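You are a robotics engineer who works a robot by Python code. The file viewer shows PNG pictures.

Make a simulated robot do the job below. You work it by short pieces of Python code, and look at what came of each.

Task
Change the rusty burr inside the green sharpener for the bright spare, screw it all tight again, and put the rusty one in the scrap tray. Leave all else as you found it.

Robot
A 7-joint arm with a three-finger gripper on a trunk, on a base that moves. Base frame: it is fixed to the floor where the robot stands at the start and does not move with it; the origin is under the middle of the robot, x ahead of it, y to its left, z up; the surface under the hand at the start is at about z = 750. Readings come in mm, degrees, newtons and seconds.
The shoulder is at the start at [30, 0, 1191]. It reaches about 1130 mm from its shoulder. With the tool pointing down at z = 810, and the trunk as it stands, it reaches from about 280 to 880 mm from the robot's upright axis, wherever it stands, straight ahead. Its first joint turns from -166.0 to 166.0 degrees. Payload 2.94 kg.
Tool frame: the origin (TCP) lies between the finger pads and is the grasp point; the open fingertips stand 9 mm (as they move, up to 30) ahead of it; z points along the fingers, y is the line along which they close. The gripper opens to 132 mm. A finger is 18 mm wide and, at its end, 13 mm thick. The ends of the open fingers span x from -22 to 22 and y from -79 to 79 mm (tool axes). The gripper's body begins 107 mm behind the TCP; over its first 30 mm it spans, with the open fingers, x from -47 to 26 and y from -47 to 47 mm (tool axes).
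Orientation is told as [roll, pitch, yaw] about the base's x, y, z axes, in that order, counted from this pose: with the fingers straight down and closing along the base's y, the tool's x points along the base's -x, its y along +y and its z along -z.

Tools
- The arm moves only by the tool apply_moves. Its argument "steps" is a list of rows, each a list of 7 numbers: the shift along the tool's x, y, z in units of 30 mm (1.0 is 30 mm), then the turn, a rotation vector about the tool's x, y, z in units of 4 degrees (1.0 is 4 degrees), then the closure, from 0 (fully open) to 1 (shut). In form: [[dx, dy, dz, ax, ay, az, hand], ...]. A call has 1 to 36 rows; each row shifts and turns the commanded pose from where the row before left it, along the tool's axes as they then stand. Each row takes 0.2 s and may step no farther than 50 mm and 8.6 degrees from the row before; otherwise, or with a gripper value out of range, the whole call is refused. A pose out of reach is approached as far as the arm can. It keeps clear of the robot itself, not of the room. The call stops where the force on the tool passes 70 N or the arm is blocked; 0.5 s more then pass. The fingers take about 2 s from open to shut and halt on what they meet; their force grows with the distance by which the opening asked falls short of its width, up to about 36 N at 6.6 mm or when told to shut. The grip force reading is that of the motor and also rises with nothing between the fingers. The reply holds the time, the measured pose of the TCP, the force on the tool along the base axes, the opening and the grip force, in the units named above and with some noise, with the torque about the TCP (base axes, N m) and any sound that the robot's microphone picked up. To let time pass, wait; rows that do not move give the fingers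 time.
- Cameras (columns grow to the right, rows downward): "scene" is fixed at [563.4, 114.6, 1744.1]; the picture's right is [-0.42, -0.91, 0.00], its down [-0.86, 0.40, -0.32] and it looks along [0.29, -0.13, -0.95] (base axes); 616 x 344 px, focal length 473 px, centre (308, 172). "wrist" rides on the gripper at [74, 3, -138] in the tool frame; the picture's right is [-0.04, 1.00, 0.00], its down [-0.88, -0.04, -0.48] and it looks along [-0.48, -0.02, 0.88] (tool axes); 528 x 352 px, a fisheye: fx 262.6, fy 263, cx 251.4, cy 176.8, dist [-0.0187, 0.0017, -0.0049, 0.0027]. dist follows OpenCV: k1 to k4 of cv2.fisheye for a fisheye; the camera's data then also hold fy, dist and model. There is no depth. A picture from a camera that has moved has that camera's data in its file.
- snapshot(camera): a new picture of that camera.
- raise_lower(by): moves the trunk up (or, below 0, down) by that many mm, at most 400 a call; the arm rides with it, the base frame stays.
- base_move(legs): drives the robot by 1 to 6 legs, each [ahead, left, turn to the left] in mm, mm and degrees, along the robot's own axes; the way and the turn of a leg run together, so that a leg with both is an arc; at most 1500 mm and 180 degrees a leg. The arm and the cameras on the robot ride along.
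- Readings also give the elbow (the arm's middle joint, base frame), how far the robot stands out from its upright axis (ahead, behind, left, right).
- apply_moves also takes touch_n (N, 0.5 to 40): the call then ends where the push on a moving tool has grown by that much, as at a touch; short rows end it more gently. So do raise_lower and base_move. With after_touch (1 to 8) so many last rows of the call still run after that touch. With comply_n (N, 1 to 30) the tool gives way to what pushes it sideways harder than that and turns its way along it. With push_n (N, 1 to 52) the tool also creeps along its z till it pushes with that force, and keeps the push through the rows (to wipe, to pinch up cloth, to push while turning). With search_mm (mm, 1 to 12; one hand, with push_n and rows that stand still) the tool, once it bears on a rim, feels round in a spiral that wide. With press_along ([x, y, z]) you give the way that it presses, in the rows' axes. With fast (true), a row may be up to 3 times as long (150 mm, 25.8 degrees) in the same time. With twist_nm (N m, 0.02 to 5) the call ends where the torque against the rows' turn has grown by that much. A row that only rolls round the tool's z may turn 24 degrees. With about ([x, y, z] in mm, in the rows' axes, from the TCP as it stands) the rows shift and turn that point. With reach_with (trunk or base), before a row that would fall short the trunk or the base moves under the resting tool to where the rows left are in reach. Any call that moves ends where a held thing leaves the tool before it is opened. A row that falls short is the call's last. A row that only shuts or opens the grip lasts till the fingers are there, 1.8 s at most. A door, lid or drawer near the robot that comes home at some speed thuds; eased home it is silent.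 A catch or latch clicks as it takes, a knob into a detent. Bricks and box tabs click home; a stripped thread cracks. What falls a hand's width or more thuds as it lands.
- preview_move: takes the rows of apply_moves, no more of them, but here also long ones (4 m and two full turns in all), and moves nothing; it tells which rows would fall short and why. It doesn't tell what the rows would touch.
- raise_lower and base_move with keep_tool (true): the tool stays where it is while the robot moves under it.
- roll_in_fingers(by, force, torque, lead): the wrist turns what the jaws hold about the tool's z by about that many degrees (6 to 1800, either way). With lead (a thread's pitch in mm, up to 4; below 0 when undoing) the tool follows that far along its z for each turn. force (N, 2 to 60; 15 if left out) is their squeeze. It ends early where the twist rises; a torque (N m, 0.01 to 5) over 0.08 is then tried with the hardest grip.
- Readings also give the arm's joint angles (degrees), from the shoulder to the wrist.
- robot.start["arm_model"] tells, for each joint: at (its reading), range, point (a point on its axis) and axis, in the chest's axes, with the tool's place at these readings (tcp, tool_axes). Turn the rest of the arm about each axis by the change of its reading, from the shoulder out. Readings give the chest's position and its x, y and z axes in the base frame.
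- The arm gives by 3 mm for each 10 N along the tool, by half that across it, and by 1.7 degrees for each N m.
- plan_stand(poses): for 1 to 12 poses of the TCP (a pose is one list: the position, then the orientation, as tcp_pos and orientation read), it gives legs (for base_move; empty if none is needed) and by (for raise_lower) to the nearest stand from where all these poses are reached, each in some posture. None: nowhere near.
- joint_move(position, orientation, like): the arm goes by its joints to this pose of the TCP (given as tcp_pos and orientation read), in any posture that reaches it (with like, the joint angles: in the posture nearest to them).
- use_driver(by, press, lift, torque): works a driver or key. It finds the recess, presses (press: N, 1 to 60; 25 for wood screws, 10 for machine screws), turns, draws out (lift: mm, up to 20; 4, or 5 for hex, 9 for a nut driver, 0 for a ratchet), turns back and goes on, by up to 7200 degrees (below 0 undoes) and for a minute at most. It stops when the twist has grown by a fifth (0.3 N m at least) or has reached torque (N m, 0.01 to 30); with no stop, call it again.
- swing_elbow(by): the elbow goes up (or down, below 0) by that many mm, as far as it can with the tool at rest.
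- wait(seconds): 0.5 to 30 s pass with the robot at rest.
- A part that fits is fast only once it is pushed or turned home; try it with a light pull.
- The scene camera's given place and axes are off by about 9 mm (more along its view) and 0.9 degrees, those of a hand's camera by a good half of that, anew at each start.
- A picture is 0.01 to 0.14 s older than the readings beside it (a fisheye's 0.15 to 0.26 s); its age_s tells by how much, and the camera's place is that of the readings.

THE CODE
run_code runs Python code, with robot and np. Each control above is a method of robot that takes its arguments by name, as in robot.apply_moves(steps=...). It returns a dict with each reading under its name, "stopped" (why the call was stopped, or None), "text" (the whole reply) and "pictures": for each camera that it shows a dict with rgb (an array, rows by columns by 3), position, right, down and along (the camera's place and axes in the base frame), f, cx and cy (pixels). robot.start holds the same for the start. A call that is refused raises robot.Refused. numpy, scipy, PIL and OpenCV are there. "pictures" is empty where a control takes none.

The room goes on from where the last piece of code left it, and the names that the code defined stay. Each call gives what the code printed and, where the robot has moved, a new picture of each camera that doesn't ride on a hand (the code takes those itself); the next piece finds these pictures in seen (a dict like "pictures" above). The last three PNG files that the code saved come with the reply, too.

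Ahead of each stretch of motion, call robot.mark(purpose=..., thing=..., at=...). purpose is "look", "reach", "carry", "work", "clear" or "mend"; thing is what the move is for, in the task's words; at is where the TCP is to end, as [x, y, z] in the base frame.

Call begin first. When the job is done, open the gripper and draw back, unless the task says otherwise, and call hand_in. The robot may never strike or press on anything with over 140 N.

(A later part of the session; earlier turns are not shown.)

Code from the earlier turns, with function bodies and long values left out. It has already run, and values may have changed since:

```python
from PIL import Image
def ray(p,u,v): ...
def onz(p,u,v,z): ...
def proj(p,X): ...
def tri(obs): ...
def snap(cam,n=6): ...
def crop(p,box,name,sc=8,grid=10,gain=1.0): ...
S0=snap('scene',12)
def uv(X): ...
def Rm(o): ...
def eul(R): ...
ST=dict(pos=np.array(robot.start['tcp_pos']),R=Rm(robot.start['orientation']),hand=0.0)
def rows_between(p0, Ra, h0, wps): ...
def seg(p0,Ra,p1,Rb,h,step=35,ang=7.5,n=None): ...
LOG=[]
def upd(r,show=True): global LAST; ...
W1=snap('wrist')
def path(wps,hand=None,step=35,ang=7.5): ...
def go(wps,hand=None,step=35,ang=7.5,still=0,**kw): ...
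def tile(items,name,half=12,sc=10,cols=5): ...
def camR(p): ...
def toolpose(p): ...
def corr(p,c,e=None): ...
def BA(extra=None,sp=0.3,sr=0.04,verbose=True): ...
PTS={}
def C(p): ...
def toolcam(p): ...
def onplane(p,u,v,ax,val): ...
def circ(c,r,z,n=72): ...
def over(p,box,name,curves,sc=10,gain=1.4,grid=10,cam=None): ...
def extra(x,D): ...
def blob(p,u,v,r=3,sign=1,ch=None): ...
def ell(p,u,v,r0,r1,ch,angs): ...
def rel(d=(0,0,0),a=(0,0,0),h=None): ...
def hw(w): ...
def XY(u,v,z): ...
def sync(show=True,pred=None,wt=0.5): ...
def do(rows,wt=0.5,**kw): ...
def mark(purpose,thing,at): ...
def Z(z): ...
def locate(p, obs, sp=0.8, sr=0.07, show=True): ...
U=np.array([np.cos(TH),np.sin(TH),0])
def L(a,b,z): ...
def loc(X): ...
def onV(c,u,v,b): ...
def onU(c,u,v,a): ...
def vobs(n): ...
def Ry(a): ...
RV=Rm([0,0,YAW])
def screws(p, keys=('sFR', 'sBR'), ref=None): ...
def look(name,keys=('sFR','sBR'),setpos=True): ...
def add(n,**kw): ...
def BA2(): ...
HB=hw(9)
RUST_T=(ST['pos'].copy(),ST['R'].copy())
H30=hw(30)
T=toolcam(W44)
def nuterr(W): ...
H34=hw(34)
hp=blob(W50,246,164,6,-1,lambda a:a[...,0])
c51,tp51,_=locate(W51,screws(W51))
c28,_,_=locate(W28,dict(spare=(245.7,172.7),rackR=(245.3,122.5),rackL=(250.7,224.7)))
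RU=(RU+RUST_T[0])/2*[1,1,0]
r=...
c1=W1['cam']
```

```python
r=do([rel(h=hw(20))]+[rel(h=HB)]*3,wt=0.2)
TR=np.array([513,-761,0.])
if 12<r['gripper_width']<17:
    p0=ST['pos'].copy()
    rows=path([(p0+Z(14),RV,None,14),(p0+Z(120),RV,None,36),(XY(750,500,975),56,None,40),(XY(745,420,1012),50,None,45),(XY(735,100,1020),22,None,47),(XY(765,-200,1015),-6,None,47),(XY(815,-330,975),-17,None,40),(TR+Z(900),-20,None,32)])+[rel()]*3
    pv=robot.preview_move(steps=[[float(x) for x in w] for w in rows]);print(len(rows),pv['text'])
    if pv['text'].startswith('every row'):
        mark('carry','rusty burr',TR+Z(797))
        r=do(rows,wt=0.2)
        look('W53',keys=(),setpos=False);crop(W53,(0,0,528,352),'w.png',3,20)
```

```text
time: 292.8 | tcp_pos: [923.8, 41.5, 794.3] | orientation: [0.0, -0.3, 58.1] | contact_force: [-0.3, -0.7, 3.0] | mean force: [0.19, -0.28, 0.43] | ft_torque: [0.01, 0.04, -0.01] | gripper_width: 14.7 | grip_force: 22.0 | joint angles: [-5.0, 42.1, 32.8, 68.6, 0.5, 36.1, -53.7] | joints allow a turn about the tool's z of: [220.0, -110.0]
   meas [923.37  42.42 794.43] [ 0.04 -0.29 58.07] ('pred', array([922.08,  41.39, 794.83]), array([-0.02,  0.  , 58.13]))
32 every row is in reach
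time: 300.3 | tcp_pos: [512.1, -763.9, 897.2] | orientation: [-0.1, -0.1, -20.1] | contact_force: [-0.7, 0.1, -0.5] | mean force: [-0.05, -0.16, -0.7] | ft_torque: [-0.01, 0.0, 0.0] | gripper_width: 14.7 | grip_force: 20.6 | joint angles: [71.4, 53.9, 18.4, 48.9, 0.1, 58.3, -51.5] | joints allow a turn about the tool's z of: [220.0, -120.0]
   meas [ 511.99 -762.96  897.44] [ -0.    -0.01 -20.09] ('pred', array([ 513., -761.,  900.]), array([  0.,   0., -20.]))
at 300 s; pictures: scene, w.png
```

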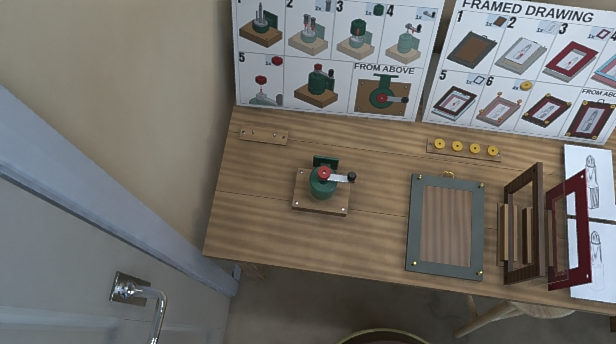

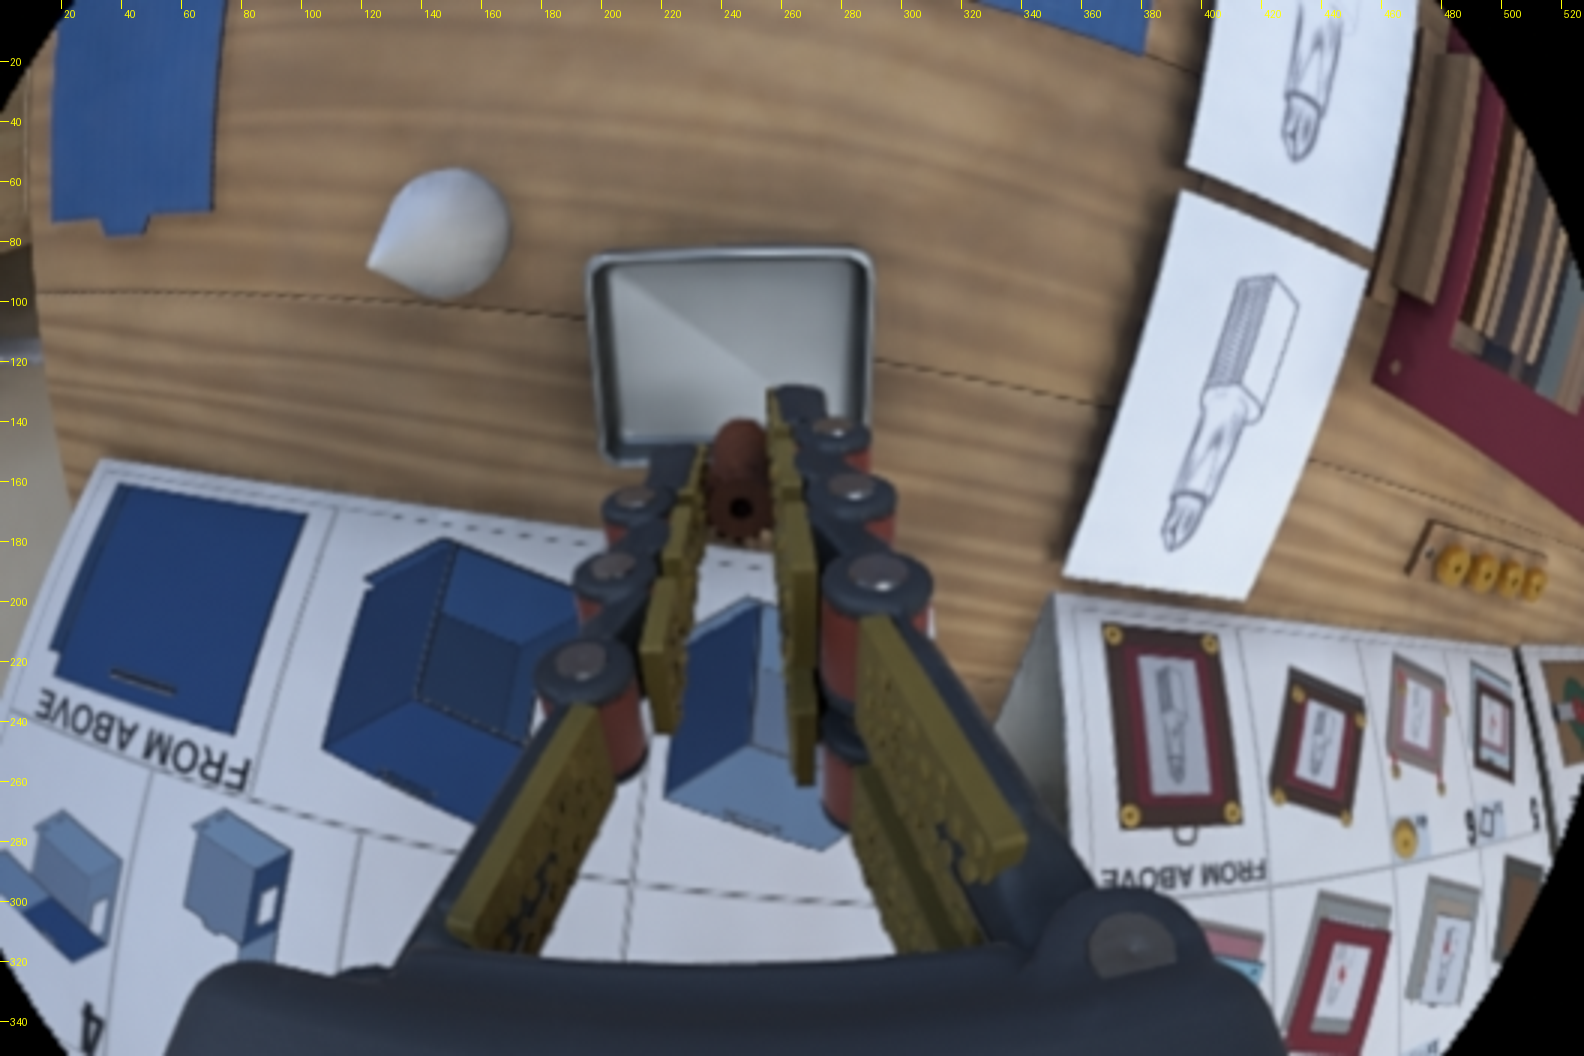

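```python
cs=[tri([(c1,*a),(W53['cam'],*b)]) for a,b in(((42.5,49.3),(197.3,86.3)),((75,53),(289,84.5)),((39,85),(201.5,154)))];print(cs)
zr=np.mean([c[0][2] for c in cs]);a,b=onz(W53['cam'],289,84.5,zr),onz(W53['cam'],201.5,154,zr);TR=(a+b)/2*[1,1,0];print(TR,zr)
mark('carry','rusty burr',TR+Z(797))
r=do(path([(TR+Z(835),-20,None,22),(TR+Z(812),-20,None,9)]),wt=0.3)
r=do([rel((0,0,3))]*2+[rel((0,0,1.2))]*15,touch_n=2.5)
look('W54',keys=(),setpos=False);crop(W54,(150,70,340,220),'a.png',6,gain=1.2)
```

```text
[(array([ 459.51, -797.46,  763.9 ]), [1.2, 1.2]), (array([ 493.62, -708.88,  766.08]), [0.2, 0.2]), (array([ 531.32, -829.29,  759.73]), [0.2, 0.2])]
[ 512.16 -768.31    0.  ] 763.2363346562483
time: 302.0 | tcp_pos: [511.1, -768.9, 810.6] | orientation: [0.1, 0.1, -20.1] | contact_force: [0.8, -0.2, 0.3] | ft_torque: [0.01, -0.03, 0.02] | gripper_width: 14.7 | grip_force: 21.4 | joint angles: [71.5, 62.4, 18.4, 44.3, 0.0, 54.7, -51.6] | joints allow a turn about the tool's z of: [220.0, -120.0]
   meas [ 511.58 -768.33  810.88] [  0.1    0.14 -20.1 ] ('pred', array([ 512.16, -768.31,  812.  ]), array([  0.,   0., -20.]))
time: 304.4 | tcp_pos: [511.4, -768.2, 799.0] | orientation: [0.2, 0.1, -20.1] | contact_force: [-0.3, -0.2, 0.7] | ft_torque: [-0.01, -0.01, 0.0] | gripper_width: 14.7 | grip_force: 21.3 | joint angles: [71.6, 63.6, 18.4, 43.7, 0.1, 54.2, -51.7] | joints allow a turn about the tool's z of: [220.0, -120.0] | stopped in row 9: the force on the tool changed by as much as was asked; the commanded pose now lies on the row's line, as far along as the tool got
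   meas [ 510.85 -767.23  798.97] [  0.21   0.11 -20.11]
at 304 s; pictures: scene, a.png
```

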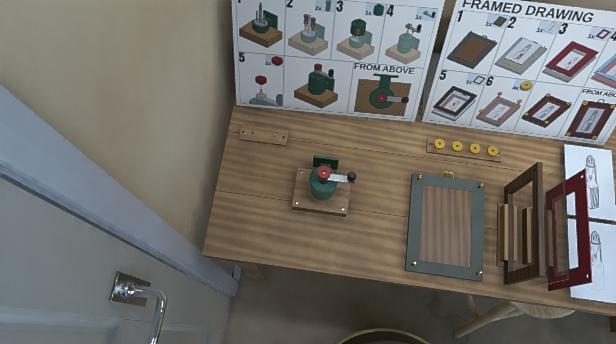

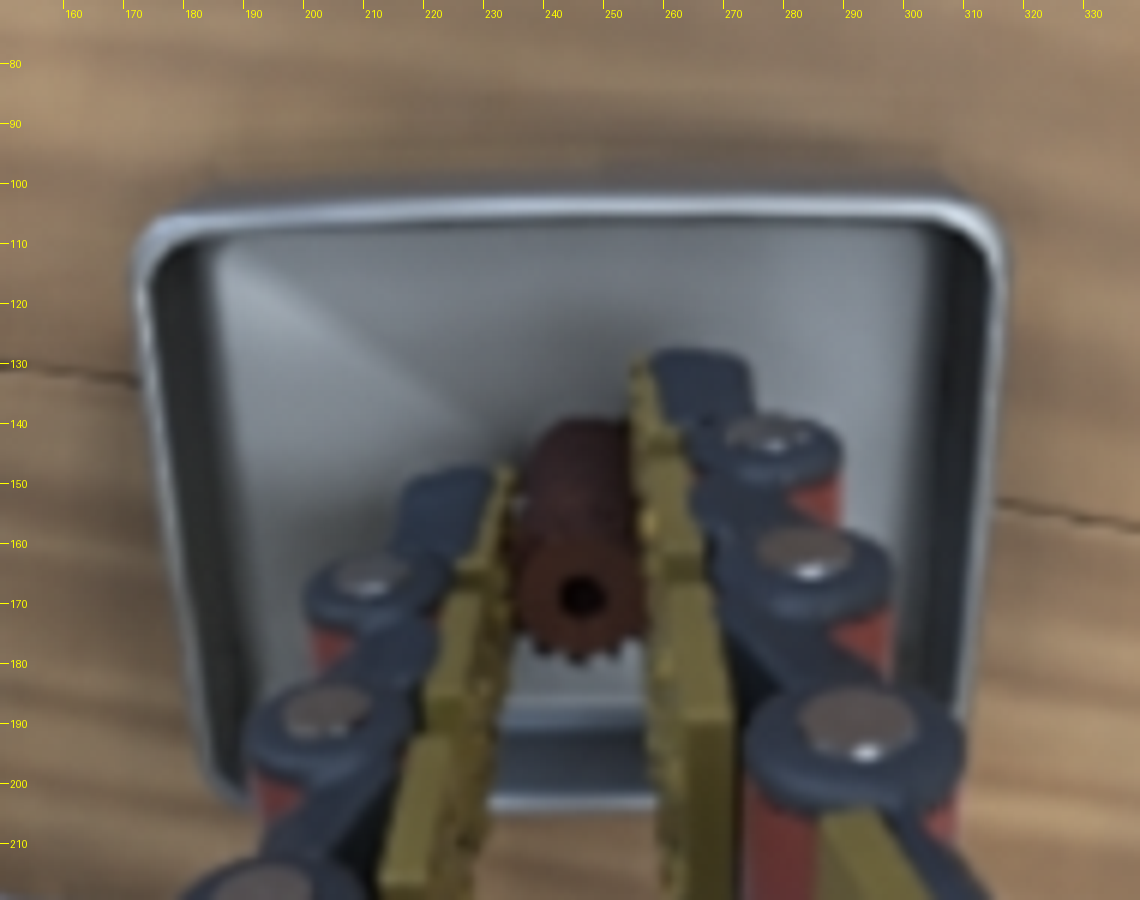

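```python
p0=ST['pos'].copy();end=p0+Z(170)-U*60
mark('clear','rusty burr',end)
r=do([rel(h=hw(32))]*3+path([(p0+Z(8),None,hw(32),8),(p0+Z(50),None,hw(32),21),(p0+Z(110)-U*20,None,0.3,32),(end,None,0.0,28)])+[rel(h=0.0)]*3,wt=0.3)
look('W55',keys=(),setpos=False);crop(W55,(0,0,528,352),'w.png',3,20)
S9=snap('scene',10)
a=crop(S0,(230,110,380,230),None,5,0);b=crop(S9,(230,110,380,230),None,5,0);im=Image.new('RGB',(1500,600));im.paste(a,(0,0));im.paste(b,(750,0));im.save('a.png')
d=np.abs(S9['rgb']*S0['rgb'].mean()/S9['rgb'].mean()-S0['rgb']).max(2);Image.fromarray(np.clip(d*5,0,255).astype(np.uint8)).resize((1232,688)).save('b.png')
print([ (l['time'],k,l[k]) for l in LOG for k in l if 'sound' in k or 'heard' in k])
```

```text
time: 307.9 | tcp_pos: [457.2, -733.5, 970.2] | orientation: [0.0, 0.3, -20.1] | contact_force: [-0.1, -0.2, 0.2] | mean force: [-0.53, 0.24, 0.0] | ft_torque: [-0.02, 0.01, -0.05] | gripper_width: 131.3 | grip_force: 0.0 | joint angles: [74.7, 41.7, 21.0, 58.9, -0.2, 58.3, -54.8] | joints allow a turn about the tool's z of: [220.0, -110.0]
   meas [ 456.81 -734.07  969.25] [  0.04   0.3  -20.04] ('pred', array([ 459.89, -735.56,  968.97]), array([  0.21,   0.11, -20.11]))
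[]
at 308 s; pictures: scene, w.png, a.png, b.png
```

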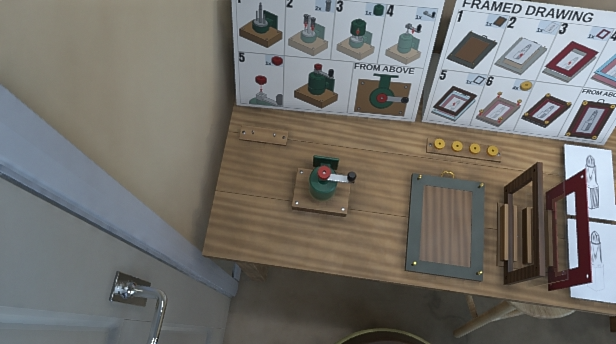

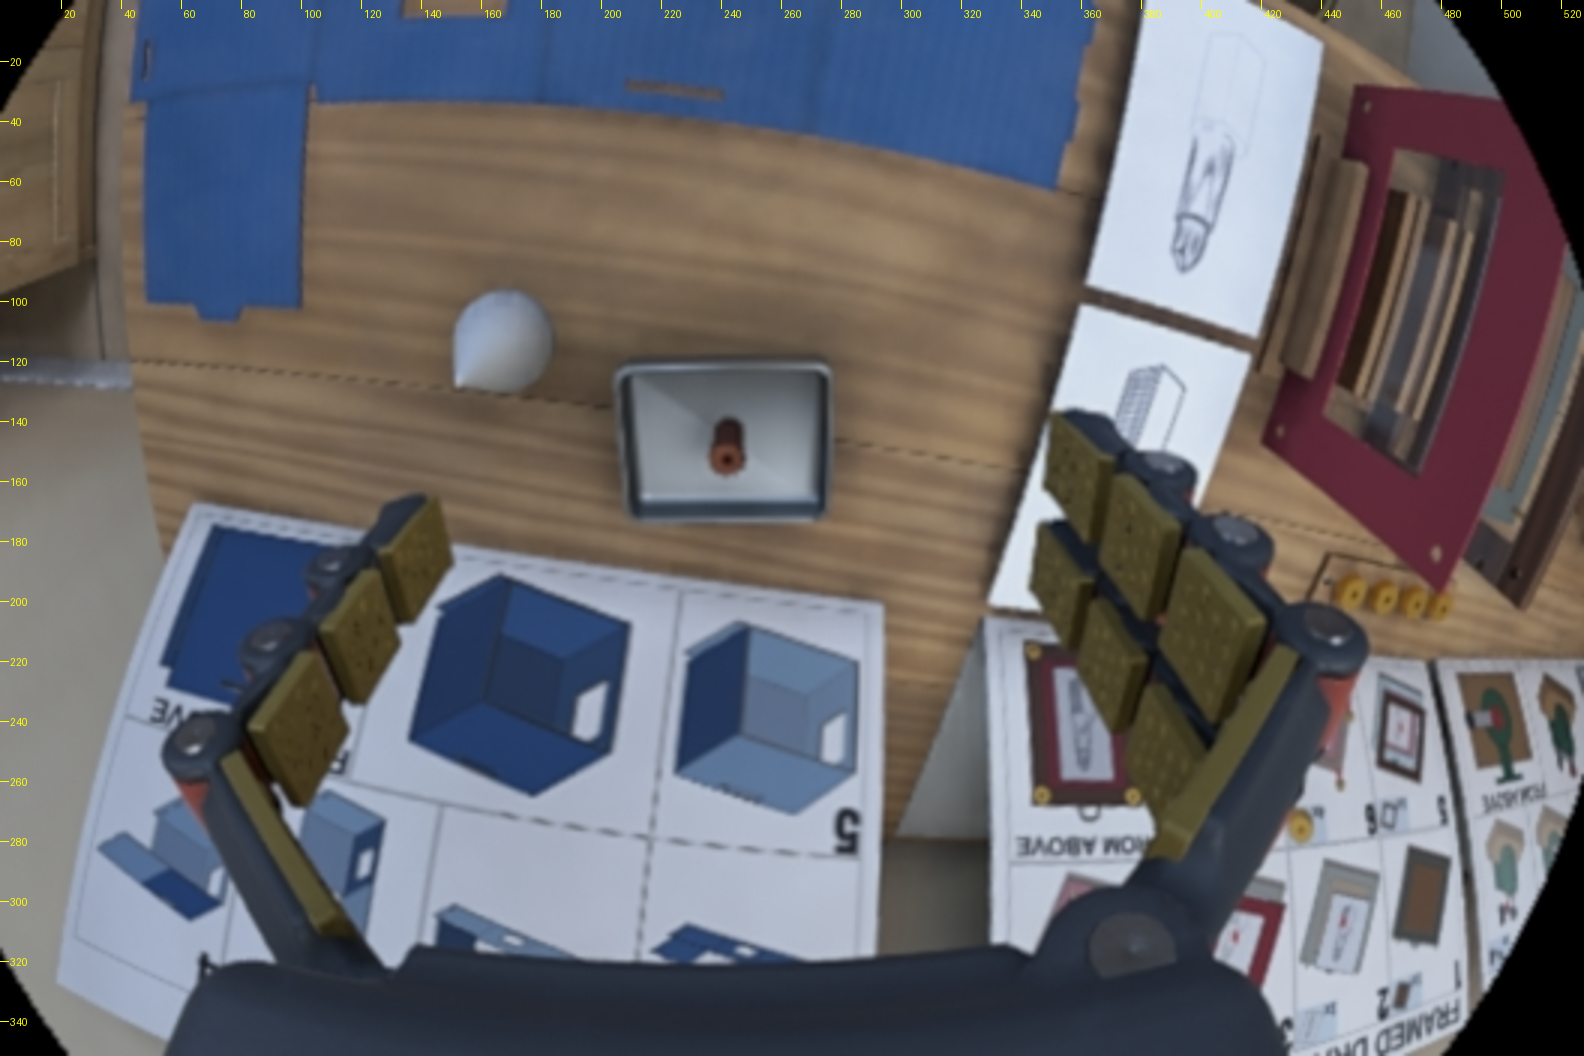

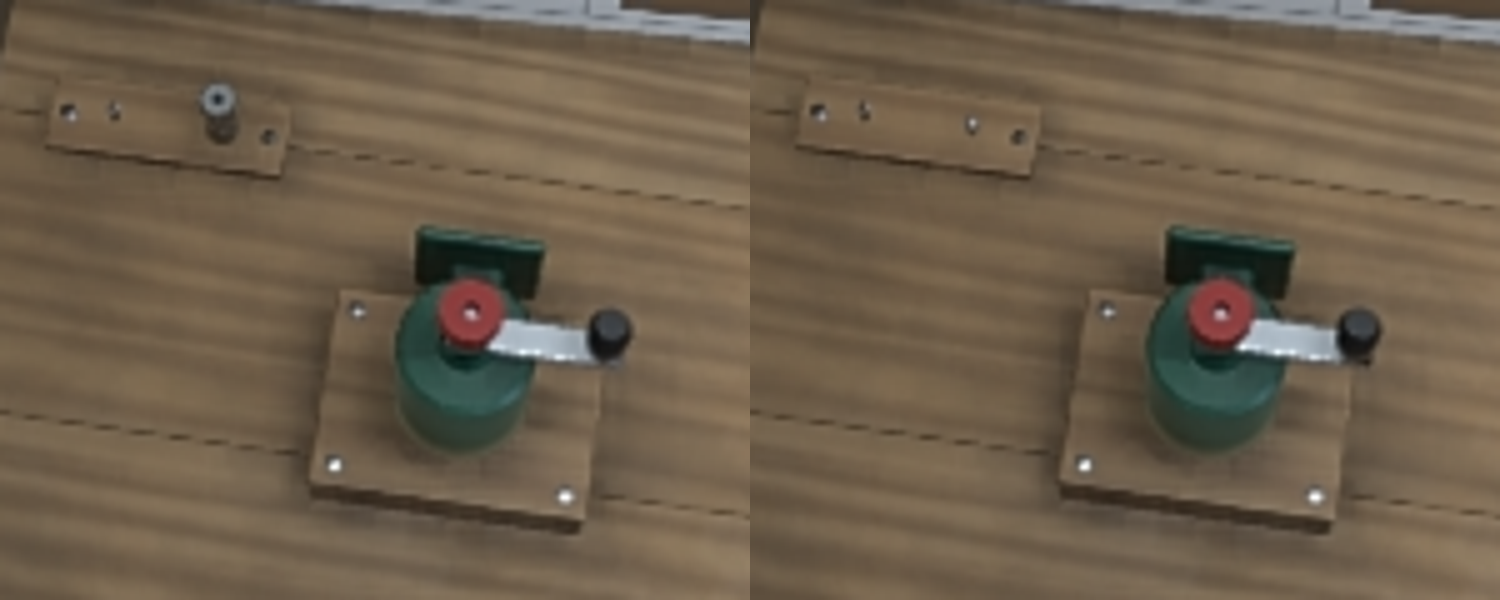

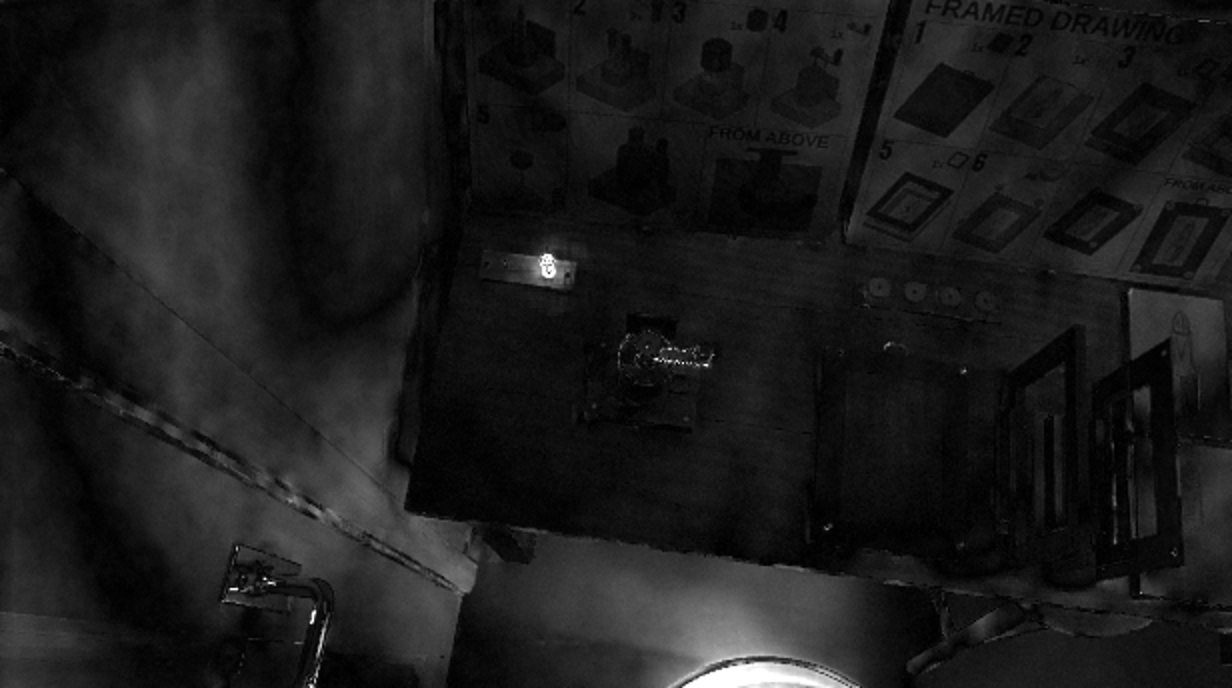

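Request:
hand_in()

```text
Handed in.
```

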